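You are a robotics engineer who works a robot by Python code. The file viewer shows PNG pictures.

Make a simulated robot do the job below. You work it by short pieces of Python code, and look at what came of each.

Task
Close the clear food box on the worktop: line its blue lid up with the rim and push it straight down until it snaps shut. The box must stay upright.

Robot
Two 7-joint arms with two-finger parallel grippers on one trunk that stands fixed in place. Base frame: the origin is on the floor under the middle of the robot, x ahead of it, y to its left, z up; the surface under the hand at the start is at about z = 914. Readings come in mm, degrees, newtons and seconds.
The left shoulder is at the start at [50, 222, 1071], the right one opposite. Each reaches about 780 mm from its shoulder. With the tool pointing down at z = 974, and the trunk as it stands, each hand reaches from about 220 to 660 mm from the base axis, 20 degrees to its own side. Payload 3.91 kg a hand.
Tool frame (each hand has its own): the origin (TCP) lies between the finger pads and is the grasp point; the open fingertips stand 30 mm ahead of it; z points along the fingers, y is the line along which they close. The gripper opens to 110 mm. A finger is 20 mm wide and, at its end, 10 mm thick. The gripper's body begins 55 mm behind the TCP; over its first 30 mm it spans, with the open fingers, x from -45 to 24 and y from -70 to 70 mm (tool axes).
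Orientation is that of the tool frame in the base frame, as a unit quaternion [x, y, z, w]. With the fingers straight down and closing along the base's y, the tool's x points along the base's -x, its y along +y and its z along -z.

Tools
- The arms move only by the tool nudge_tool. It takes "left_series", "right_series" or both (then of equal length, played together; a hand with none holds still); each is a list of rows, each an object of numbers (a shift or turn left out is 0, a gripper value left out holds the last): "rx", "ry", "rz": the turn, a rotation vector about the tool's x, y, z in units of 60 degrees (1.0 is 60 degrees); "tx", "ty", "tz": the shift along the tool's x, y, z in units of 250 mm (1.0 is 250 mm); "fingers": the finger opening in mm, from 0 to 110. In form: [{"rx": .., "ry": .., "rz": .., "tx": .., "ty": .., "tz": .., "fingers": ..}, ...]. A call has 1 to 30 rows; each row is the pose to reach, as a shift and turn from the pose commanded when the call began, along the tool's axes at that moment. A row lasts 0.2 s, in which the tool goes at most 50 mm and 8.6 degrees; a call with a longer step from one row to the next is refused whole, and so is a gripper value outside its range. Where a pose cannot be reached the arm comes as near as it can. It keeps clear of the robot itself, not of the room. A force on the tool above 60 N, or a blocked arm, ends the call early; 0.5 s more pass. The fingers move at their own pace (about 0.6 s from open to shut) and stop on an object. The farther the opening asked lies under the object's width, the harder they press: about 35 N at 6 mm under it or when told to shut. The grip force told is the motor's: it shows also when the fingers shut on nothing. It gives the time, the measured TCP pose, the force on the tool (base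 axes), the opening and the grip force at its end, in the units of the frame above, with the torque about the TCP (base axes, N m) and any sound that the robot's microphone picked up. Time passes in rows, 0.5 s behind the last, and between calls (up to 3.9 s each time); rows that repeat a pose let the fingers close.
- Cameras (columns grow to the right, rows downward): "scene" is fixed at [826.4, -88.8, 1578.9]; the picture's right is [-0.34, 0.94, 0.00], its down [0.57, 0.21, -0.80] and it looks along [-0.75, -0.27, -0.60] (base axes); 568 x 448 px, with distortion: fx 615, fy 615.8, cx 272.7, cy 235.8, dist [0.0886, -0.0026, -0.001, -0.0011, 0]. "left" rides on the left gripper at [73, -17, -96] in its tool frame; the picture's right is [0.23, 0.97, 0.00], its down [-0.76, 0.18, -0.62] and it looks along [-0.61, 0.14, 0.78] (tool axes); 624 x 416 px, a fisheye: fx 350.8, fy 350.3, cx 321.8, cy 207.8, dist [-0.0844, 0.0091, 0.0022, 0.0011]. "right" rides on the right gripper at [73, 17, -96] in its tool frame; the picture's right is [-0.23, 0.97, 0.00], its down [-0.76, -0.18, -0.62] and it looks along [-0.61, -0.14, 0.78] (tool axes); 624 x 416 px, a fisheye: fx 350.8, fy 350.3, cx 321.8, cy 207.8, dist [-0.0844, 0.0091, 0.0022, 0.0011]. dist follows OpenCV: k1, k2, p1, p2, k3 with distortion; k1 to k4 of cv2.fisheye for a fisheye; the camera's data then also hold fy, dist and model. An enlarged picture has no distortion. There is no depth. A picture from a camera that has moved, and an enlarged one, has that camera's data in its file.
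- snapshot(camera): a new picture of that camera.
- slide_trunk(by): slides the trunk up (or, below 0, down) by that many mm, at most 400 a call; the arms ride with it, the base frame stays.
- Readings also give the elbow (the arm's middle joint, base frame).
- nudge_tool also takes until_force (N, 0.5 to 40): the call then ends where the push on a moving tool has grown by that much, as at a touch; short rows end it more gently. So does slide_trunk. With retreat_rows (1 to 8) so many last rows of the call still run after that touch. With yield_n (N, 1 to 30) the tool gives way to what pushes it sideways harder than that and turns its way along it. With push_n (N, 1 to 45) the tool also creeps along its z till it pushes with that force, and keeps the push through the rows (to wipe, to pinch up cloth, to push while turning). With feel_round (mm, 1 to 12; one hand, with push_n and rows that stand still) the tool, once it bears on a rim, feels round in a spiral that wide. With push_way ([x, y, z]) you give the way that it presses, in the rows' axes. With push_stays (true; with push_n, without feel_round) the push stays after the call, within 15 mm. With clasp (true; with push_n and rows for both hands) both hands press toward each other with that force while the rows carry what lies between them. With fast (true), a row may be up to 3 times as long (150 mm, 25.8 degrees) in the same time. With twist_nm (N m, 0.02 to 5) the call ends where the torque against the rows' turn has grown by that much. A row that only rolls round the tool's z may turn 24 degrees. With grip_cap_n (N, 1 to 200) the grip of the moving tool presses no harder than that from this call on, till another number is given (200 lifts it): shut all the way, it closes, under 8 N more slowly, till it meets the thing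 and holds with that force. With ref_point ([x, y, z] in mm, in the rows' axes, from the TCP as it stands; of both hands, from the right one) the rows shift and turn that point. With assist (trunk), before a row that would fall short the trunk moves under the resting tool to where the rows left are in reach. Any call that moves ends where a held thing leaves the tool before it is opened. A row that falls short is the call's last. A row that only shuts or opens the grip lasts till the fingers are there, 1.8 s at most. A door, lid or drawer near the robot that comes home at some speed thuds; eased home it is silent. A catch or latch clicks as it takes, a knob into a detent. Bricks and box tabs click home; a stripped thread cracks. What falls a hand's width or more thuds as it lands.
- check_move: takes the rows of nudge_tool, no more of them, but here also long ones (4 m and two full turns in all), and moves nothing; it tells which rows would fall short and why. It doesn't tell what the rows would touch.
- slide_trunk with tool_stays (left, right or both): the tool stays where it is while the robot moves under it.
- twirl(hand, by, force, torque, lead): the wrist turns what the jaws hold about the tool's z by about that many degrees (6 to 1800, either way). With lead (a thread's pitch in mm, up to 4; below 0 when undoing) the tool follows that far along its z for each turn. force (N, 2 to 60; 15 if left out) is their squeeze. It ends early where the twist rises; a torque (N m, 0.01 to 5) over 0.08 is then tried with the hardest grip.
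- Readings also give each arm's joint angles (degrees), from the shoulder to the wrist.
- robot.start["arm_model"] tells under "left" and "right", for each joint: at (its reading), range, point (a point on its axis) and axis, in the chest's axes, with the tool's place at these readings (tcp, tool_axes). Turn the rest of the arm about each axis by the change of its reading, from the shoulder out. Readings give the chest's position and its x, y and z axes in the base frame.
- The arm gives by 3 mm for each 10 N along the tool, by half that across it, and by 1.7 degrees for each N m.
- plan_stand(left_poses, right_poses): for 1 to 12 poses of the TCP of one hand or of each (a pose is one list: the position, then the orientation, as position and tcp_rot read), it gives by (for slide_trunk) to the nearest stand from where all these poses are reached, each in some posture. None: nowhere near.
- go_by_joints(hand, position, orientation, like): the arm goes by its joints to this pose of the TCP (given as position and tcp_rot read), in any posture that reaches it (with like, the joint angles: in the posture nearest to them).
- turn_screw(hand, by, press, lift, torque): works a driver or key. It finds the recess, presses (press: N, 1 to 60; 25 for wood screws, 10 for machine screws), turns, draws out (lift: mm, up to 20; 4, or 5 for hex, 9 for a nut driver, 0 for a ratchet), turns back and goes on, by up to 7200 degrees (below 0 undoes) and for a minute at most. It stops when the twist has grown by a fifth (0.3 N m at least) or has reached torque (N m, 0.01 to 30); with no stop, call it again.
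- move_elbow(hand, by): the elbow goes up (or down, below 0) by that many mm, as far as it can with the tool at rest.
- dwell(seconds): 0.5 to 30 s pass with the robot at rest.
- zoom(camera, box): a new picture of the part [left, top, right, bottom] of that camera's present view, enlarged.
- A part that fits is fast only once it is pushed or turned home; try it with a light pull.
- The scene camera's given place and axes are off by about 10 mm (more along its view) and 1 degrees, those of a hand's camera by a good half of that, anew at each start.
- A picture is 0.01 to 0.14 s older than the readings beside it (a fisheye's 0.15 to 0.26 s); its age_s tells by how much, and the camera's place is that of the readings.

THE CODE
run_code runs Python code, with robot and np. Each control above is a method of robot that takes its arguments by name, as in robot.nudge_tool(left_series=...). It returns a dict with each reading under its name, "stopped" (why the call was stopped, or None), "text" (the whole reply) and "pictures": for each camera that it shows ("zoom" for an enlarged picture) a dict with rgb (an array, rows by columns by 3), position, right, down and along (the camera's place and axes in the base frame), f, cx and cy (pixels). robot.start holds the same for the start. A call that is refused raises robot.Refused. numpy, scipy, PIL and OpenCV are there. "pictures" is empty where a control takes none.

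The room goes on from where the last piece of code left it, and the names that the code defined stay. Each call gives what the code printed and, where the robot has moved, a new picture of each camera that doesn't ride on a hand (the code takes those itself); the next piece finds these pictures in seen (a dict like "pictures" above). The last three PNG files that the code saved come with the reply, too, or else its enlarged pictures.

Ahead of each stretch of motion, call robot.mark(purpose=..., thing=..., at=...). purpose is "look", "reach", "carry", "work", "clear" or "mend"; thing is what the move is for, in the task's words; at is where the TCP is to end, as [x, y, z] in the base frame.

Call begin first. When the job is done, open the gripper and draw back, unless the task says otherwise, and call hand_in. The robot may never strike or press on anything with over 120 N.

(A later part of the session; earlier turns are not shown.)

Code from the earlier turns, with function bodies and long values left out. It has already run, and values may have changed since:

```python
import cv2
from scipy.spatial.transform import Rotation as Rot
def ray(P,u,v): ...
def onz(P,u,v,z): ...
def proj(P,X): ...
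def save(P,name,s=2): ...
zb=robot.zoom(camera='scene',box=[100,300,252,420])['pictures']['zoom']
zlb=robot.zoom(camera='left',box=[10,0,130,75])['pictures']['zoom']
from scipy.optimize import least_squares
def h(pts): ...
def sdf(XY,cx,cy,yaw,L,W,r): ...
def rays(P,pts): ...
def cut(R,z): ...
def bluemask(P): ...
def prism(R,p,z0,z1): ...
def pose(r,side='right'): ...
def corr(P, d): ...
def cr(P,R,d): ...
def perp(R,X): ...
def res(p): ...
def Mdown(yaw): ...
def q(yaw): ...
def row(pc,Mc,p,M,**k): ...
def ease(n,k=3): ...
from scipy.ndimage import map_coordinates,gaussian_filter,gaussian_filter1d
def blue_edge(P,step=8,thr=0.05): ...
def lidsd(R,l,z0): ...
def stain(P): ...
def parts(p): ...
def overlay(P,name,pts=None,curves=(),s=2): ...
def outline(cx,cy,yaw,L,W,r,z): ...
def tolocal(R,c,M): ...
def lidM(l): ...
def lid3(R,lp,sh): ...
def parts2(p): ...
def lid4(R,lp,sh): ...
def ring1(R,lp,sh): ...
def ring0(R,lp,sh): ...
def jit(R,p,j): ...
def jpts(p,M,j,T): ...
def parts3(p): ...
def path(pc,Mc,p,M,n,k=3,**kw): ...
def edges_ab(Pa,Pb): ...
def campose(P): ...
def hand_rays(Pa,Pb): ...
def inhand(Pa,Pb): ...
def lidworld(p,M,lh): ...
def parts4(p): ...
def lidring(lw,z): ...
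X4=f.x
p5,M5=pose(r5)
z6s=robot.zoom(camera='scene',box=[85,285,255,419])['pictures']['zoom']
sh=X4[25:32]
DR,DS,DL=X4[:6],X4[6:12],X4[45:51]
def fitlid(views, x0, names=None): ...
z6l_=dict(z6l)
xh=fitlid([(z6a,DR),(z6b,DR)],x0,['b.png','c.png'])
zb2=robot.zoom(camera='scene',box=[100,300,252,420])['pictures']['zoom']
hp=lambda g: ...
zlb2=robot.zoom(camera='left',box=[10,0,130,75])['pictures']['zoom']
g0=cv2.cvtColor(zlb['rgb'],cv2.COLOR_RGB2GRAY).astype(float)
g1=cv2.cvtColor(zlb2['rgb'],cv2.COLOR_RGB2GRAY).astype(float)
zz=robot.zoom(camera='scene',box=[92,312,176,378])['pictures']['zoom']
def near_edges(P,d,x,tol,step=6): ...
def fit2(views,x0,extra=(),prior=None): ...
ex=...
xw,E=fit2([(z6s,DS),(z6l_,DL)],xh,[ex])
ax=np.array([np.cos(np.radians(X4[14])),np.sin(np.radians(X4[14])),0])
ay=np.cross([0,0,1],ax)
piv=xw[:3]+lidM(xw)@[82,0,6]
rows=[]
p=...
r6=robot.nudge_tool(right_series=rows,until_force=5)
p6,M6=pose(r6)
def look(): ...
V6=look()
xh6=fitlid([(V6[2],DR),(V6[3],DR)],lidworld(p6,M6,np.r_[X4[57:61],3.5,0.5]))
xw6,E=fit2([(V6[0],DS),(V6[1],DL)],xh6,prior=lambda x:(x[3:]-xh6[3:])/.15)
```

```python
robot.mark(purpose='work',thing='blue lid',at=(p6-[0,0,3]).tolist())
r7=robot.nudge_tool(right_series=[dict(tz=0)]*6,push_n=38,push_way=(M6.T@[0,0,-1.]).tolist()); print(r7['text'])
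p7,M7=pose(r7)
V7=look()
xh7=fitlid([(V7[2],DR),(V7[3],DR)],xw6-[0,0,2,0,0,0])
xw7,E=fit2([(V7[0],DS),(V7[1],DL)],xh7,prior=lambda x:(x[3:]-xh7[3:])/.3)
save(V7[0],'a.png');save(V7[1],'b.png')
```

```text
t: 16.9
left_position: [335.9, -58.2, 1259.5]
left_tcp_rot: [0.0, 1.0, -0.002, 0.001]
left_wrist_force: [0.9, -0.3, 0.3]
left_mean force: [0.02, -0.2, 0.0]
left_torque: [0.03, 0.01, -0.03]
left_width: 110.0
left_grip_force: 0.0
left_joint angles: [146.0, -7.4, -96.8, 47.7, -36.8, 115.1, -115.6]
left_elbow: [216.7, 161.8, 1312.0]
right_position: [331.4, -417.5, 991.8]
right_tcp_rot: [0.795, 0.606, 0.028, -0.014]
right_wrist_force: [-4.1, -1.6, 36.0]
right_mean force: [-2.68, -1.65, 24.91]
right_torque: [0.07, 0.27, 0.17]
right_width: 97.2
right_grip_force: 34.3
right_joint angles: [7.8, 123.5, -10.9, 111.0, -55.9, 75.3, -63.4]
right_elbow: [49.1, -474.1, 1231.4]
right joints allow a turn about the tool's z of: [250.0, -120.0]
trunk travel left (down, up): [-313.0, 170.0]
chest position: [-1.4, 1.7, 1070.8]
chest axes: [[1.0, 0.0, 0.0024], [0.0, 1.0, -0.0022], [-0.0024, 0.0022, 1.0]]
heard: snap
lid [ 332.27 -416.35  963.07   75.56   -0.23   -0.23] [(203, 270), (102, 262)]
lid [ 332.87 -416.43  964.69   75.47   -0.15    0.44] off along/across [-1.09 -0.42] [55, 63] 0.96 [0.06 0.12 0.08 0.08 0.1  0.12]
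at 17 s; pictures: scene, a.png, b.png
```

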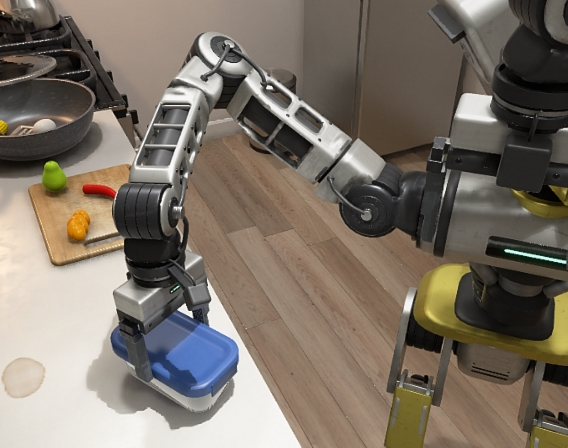

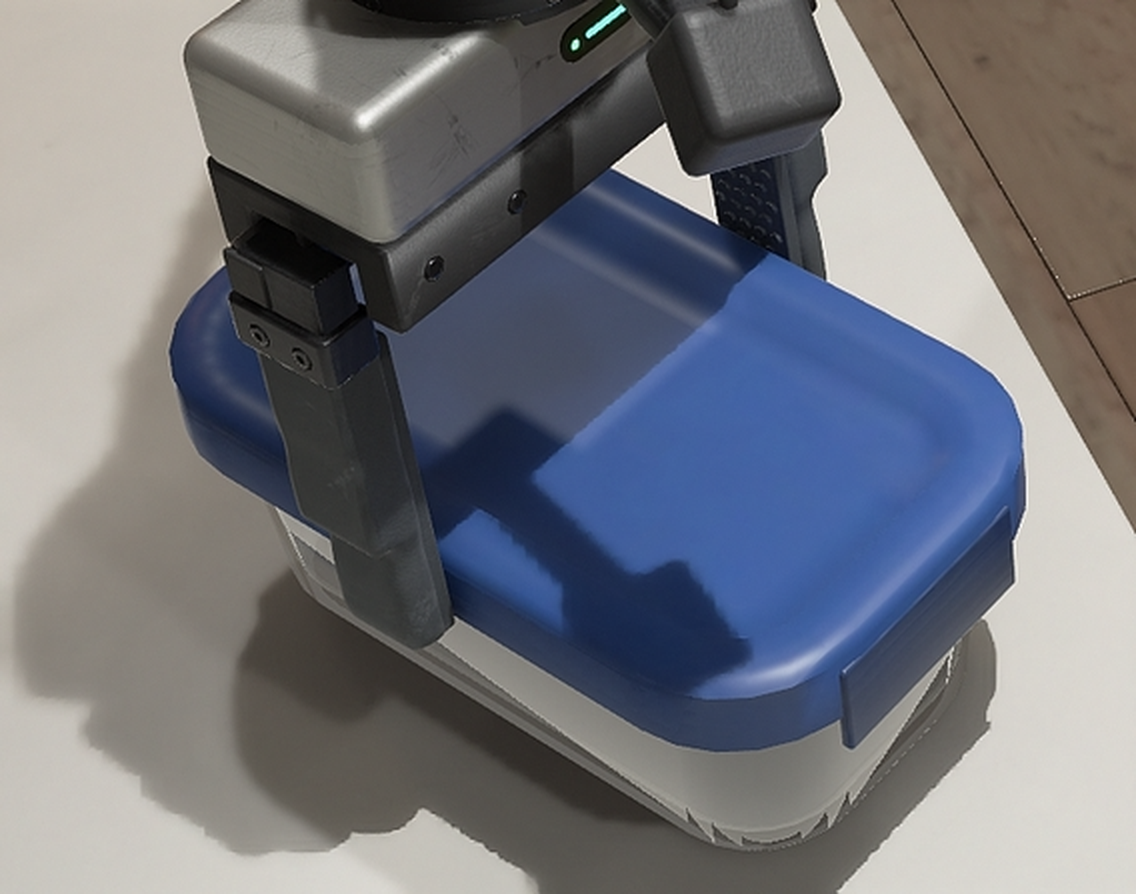

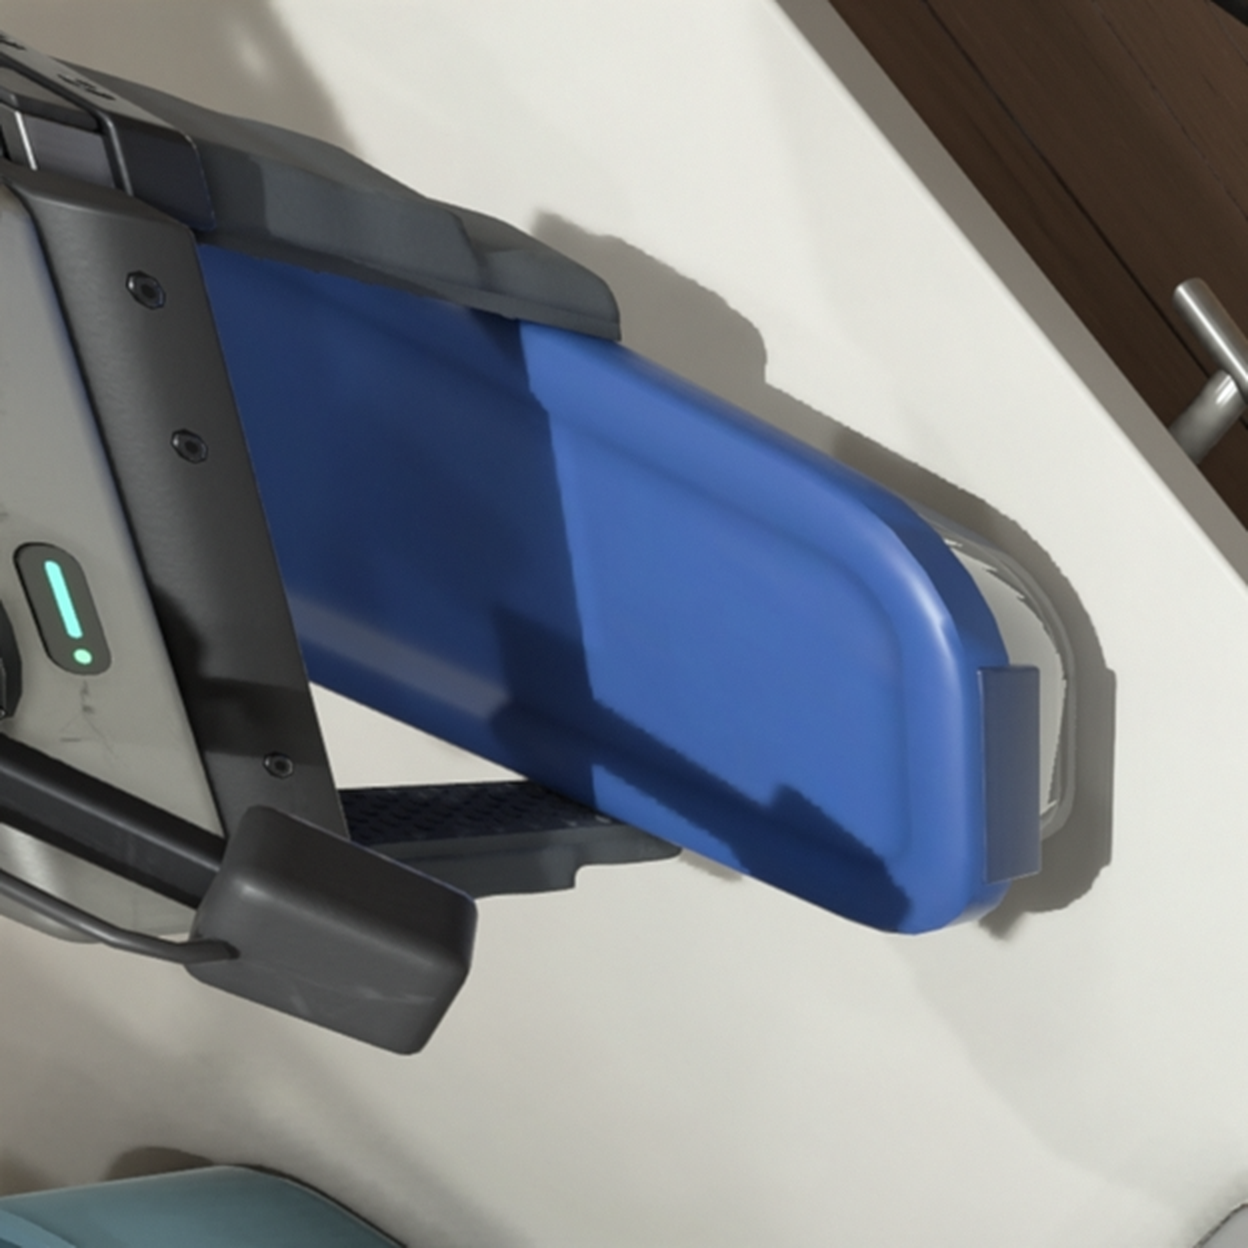

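```python
r=robot.dwell(seconds=0.5); Fz=r['right_mean force'][2]; p8,M8=pose(r); print(p8,r['right_mean force'])
up=8+0.3*max(Fz,0)
robot.mark(purpose='work',thing='blue lid',at=(p8+[0,0,8]).tolist())
r9=robot.nudge_tool(right_series=path(p8,M8,p8+[0,0,up],M8,4,2)); print(r9['text'])
p9,M9=pose(r9)
V9=look(); save(V9[0],'a.png')
save(np.hstack([V7[0]['rgb'][250:447,230:530],V9[0]['rgb'][250:447,230:530]]),'b.png')
```

```text
[ 331.4 -417.5  991.7] [-3.65, -2.13, 34.99]
t: 18.6
left_position: [336.7, -58.6, 1259.9]
left_tcp_rot: [0.0, 1.0, -0.001, 0.0]
left_wrist_force: [0.0, 0.1, -0.3]
left_torque: [-0.02, 0.01, -0.02]
left_width: 110.0
left_grip_force: 0.1
left_joint angles: [146.1, -7.6, -96.8, 47.3, -36.8, 115.4, -115.8]
left_elbow: [217.8, 163.9, 1312.4]
right_position: [331.0, -417.9, 992.1]
right_tcp_rot: [0.797, 0.603, 0.027, -0.018]
right_wrist_force: [0.8, 0.4, -0.5]
right_torque: [-0.08, -0.06, 0.03]
right_width: 97.1
right_grip_force: 34.6
right_joint angles: [8.2, 123.7, -10.9, 111.2, -55.5, 75.9, -63.0]
right_elbow: [48.4, -473.7, 1230.4]
right joints allow a turn about the tool's z of: [250.0, -120.0]
trunk travel left (down, up): [-313.0, 170.0]
chest position: [-0.6, -1.3, 1070.6]
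chest axes: [[1.0, 0.0, 0.0001], [0.0, 1.0, 0.0], [-0.0001, 0.0, 1.0]]
at 19 s; pictures: scene, a.png, b.png
```

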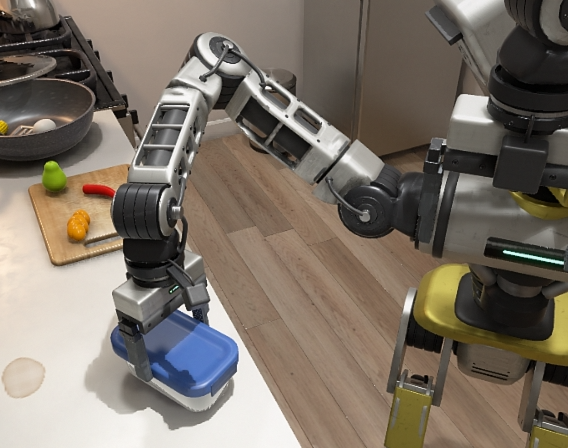

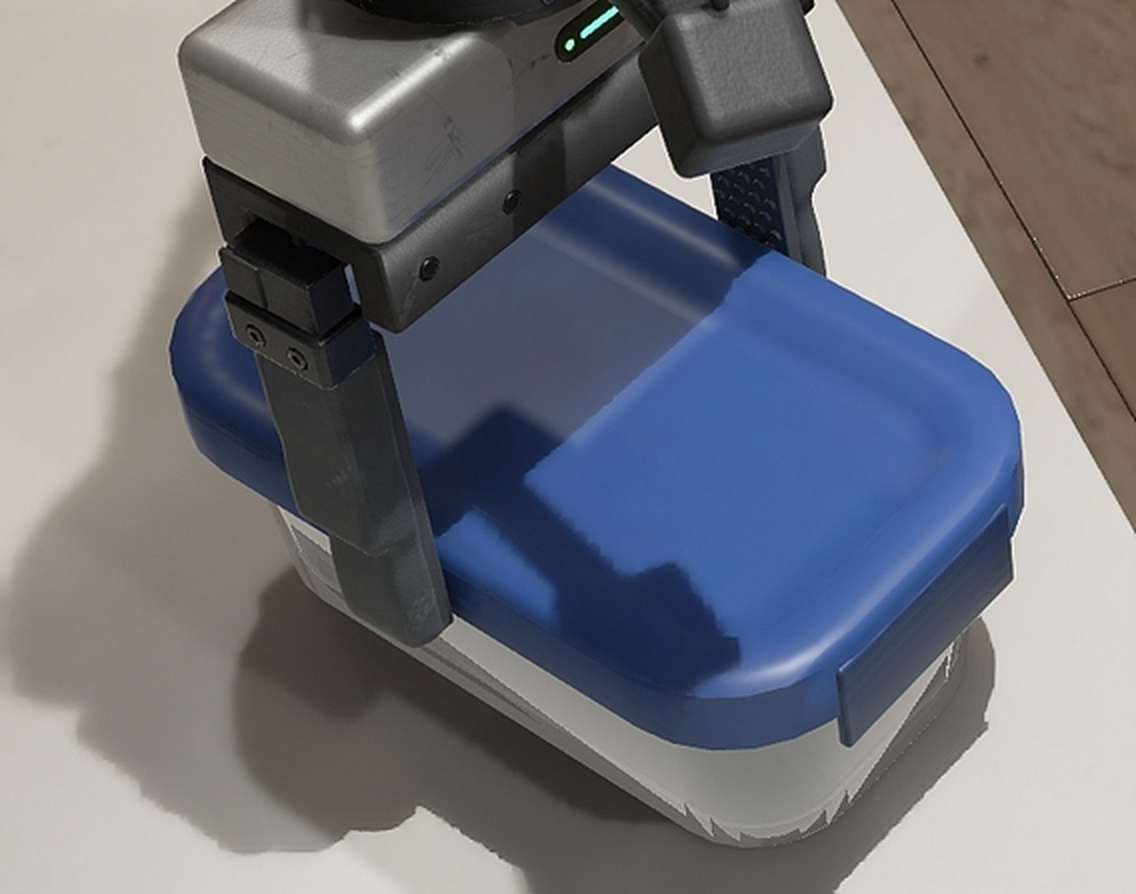

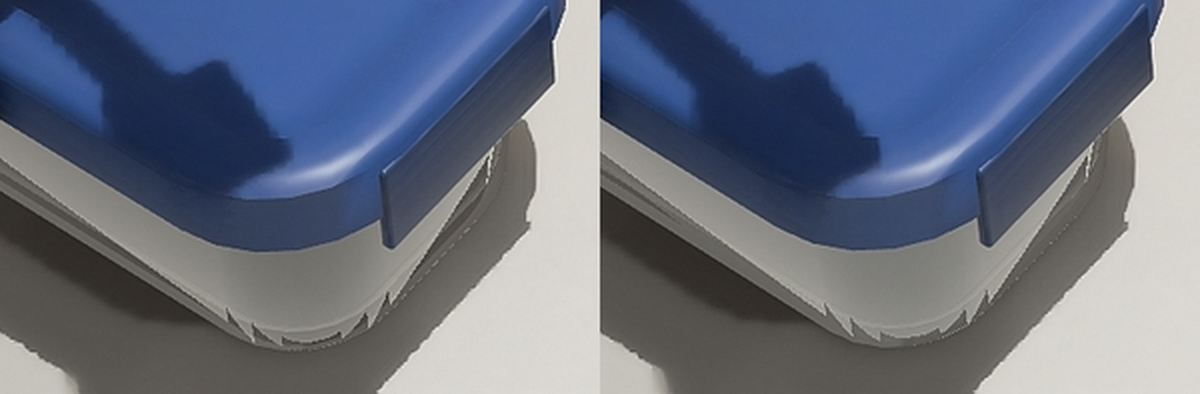

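```python
robot.mark(purpose='work',thing='blue lid',at=(p9+[0,0,7]).tolist())
r10=robot.nudge_tool(right_series=path(p9,M9,p9+[0,0,7],M9,3,2)); print(r10['text'])
p10,M10=pose(r10)
V10=look(); save(V10[0],'a.png')
save(np.hstack([V7[0]['rgb'][250:447,230:530],V10[0]['rgb'][250:447,230:530]]),'b.png')
```

```text
t: 19.5
left_position: [336.9, -58.6, 1259.6]
left_tcp_rot: [0.0, 1.0, -0.001, 0.0]
left_wrist_force: [-0.4, -0.1, -0.4]
left_torque: [0.02, -0.03, -0.01]
left_width: 110.0
left_grip_force: 0.0
left_joint angles: [146.1, -7.5, -96.8, 47.4, -36.8, 115.3, -115.7]
left_elbow: [216.1, 164.2, 1309.3]
right_position: [332.3, -417.4, 1000.9]
right_tcp_rot: [0.797, 0.603, 0.027, -0.019]
right_wrist_force: [0.4, 0.0, -0.4]
right_torque: [-0.02, 0.03, -0.01]
right_width: 97.1
right_grip_force: 34.3
right_joint angles: [8.3, 124.0, -10.0, 110.4, -54.7, 77.0, -63.3]
right_elbow: [43.0, -472.0, 1235.7]
right joints allow a turn about the tool's z of: [250.0, -120.0]
trunk travel left (down, up): [-313.0, 170.0]
chest position: [-0.4, -1.3, 1070.9]
chest axes: [[1.0, 0.0, -0.0001], [0.0, 1.0, 0.0], [0.0001, 0.0, 1.0]]
at 20 s; pictures: scene, a.png, b.png
```

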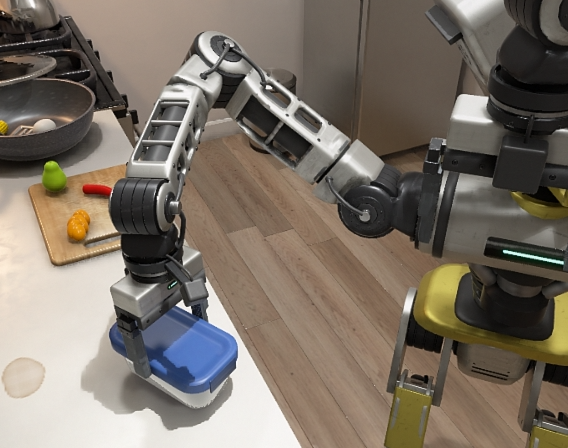

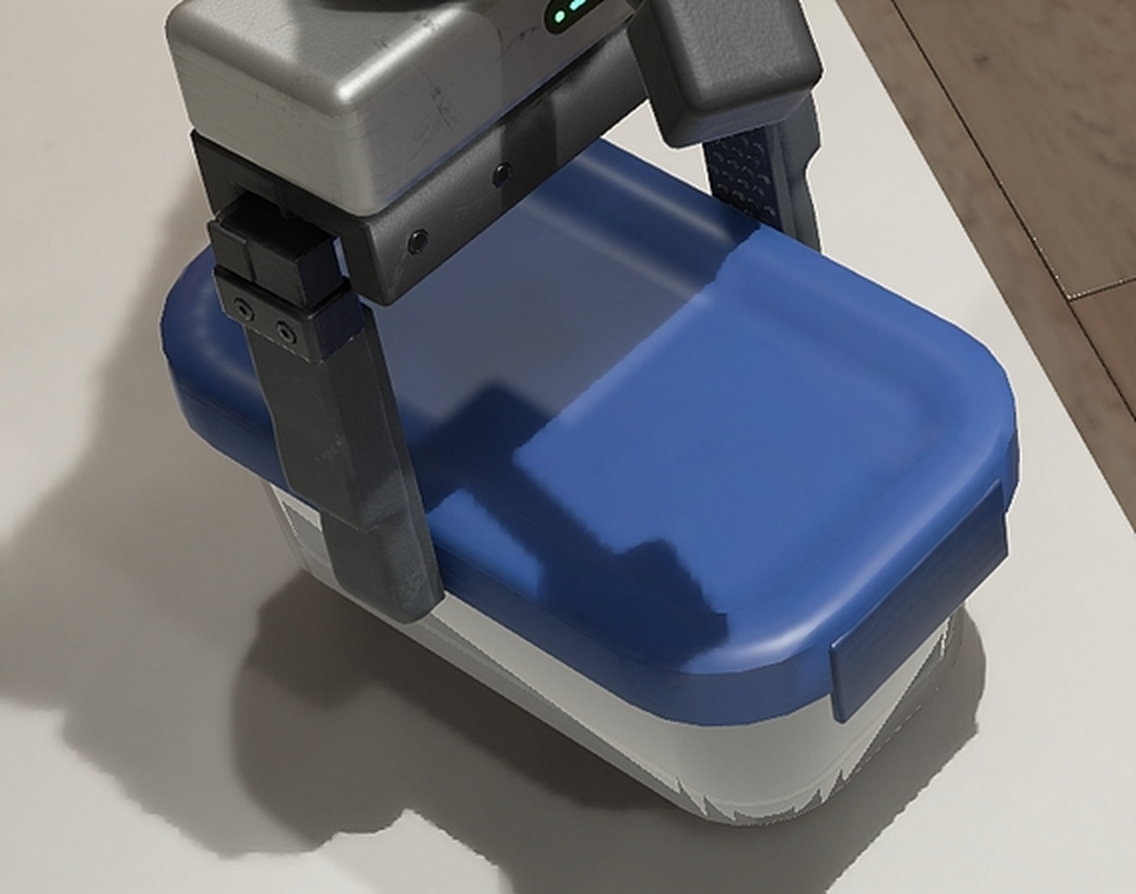

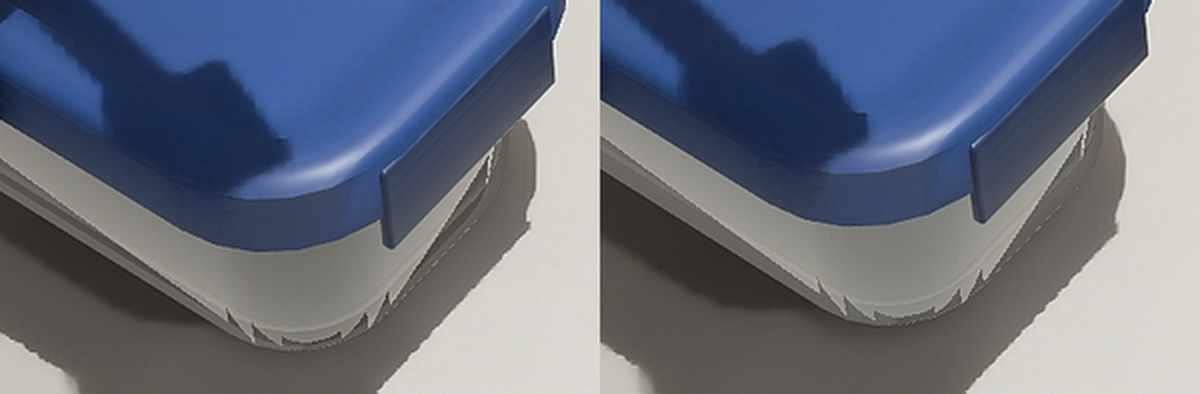

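```python
robot.mark(purpose='carry',thing='clear food box',at=(p10-[0,0,9]).tolist())
r11=robot.nudge_tool(right_series=[row(p10,M10,p10-[0,0,d],M10) for d in (3,6,8.5,10.5,12)],until_force=3)
p11,M11=pose(r11); print(p11,r11['right_wrist_force'],r11['stopped'])
assert p11[2]<993.5
robot.mark(purpose='clear',thing='clear food box',at=(p11+[0,0,140]).tolist())
r12=robot.nudge_tool(right_series=[dict(fingers=110)]+path(p11,M11,p11+[0,0,140],M11,8,4,fingers=110)); print(r12['text'])
zE=robot.zoom(camera='scene',box=[85,285,255,419])['pictures']['zoom']; save(zE,'a.png')
fit2([(zE,DS)],xw7);
```

```text
[ 331.5 -418.2  992.1] [-0.4, 0.6, 0.0] stopped in row 4 (right hand): the force on the tool changed by as much as was asked; the commanded pose now lies on the row's line, as far along as the tool got
t: 23.4
left_position: [336.9, -58.3, 1259.4]
left_tcp_rot: [0.0, 1.0, -0.001, 0.0]
left_wrist_force: [-0.1, 0.4, -0.5]
left_torque: [0.0, -0.03, -0.03]
left_width: 110.0
left_grip_force: 0.1
left_joint angles: [146.1, -7.5, -96.8, 47.3, -36.8, 115.4, -115.8]
left_elbow: [215.5, 163.5, 1309.9]
right_position: [331.1, -416.7, 1133.3]
right_tcp_rot: [0.797, 0.603, 0.027, -0.018]
right_wrist_force: [-0.1, 0.3, 0.5]
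right_torque: [-0.03, -0.01, 0.02]
right_width: 110.0
right_grip_force: 0.1
right_joint angles: [7.7, 133.2, 2.6, 94.2, -42.7, 95.3, -69.0]
right_elbow: [41.7, -440.0, 1274.1]
right joints allow a turn about the tool's z of: [250.0, -110.0]
trunk travel left (down, up): [-313.0, 170.0]
chest position: [-0.5, -1.2, 1070.4]
chest axes: [[1.0, 0.0, 0.0], [0.0, 1.0, -0.0002], [0.0, 0.0002, 1.0]]
lid [ 331.88 -416.86  963.99   74.89   -0.1     0.02] off along/across [-1.75  0.43] [112] 0.36 [0.49 0.34 0.61 0.09 0.1  0.14]
at 23 s; pictures: scene, a.png
```

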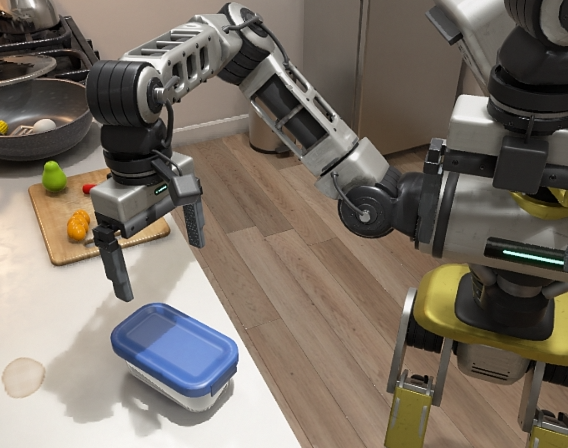

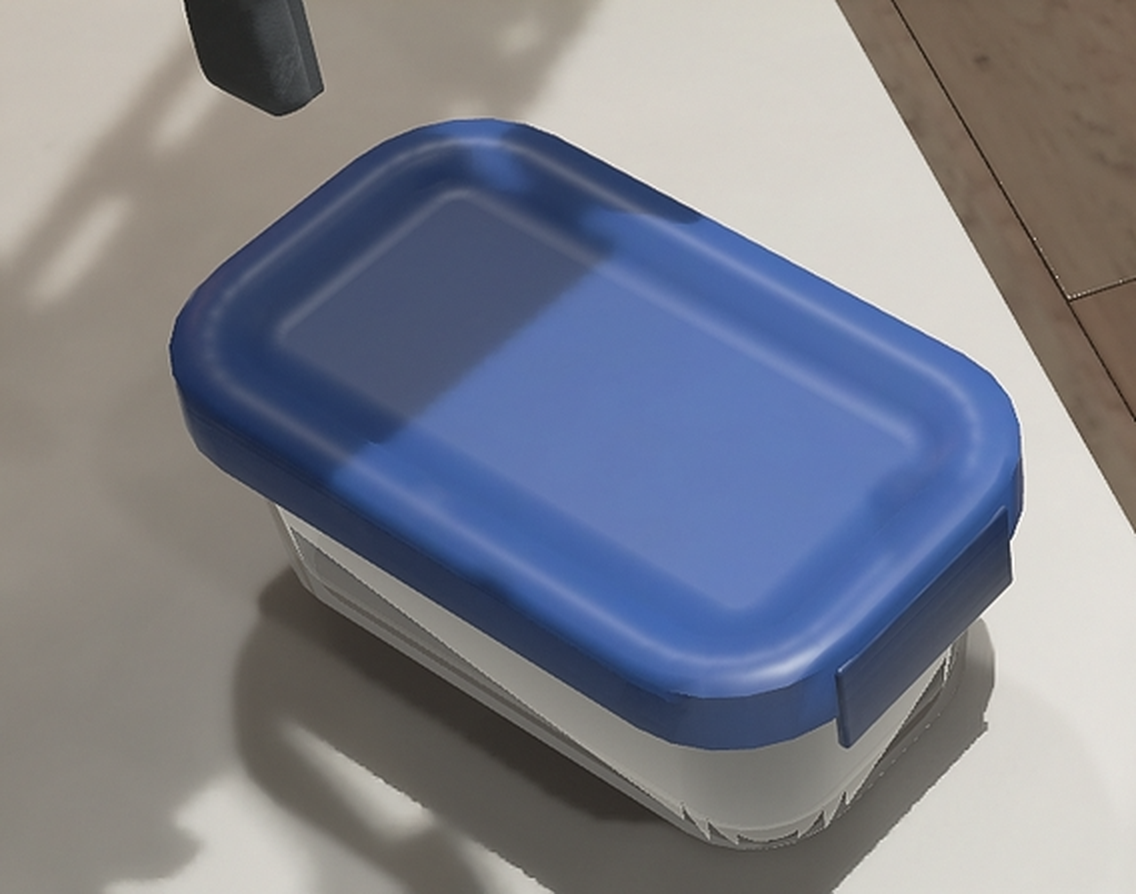

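Request:
hand_in()

```text
Handed in.
```

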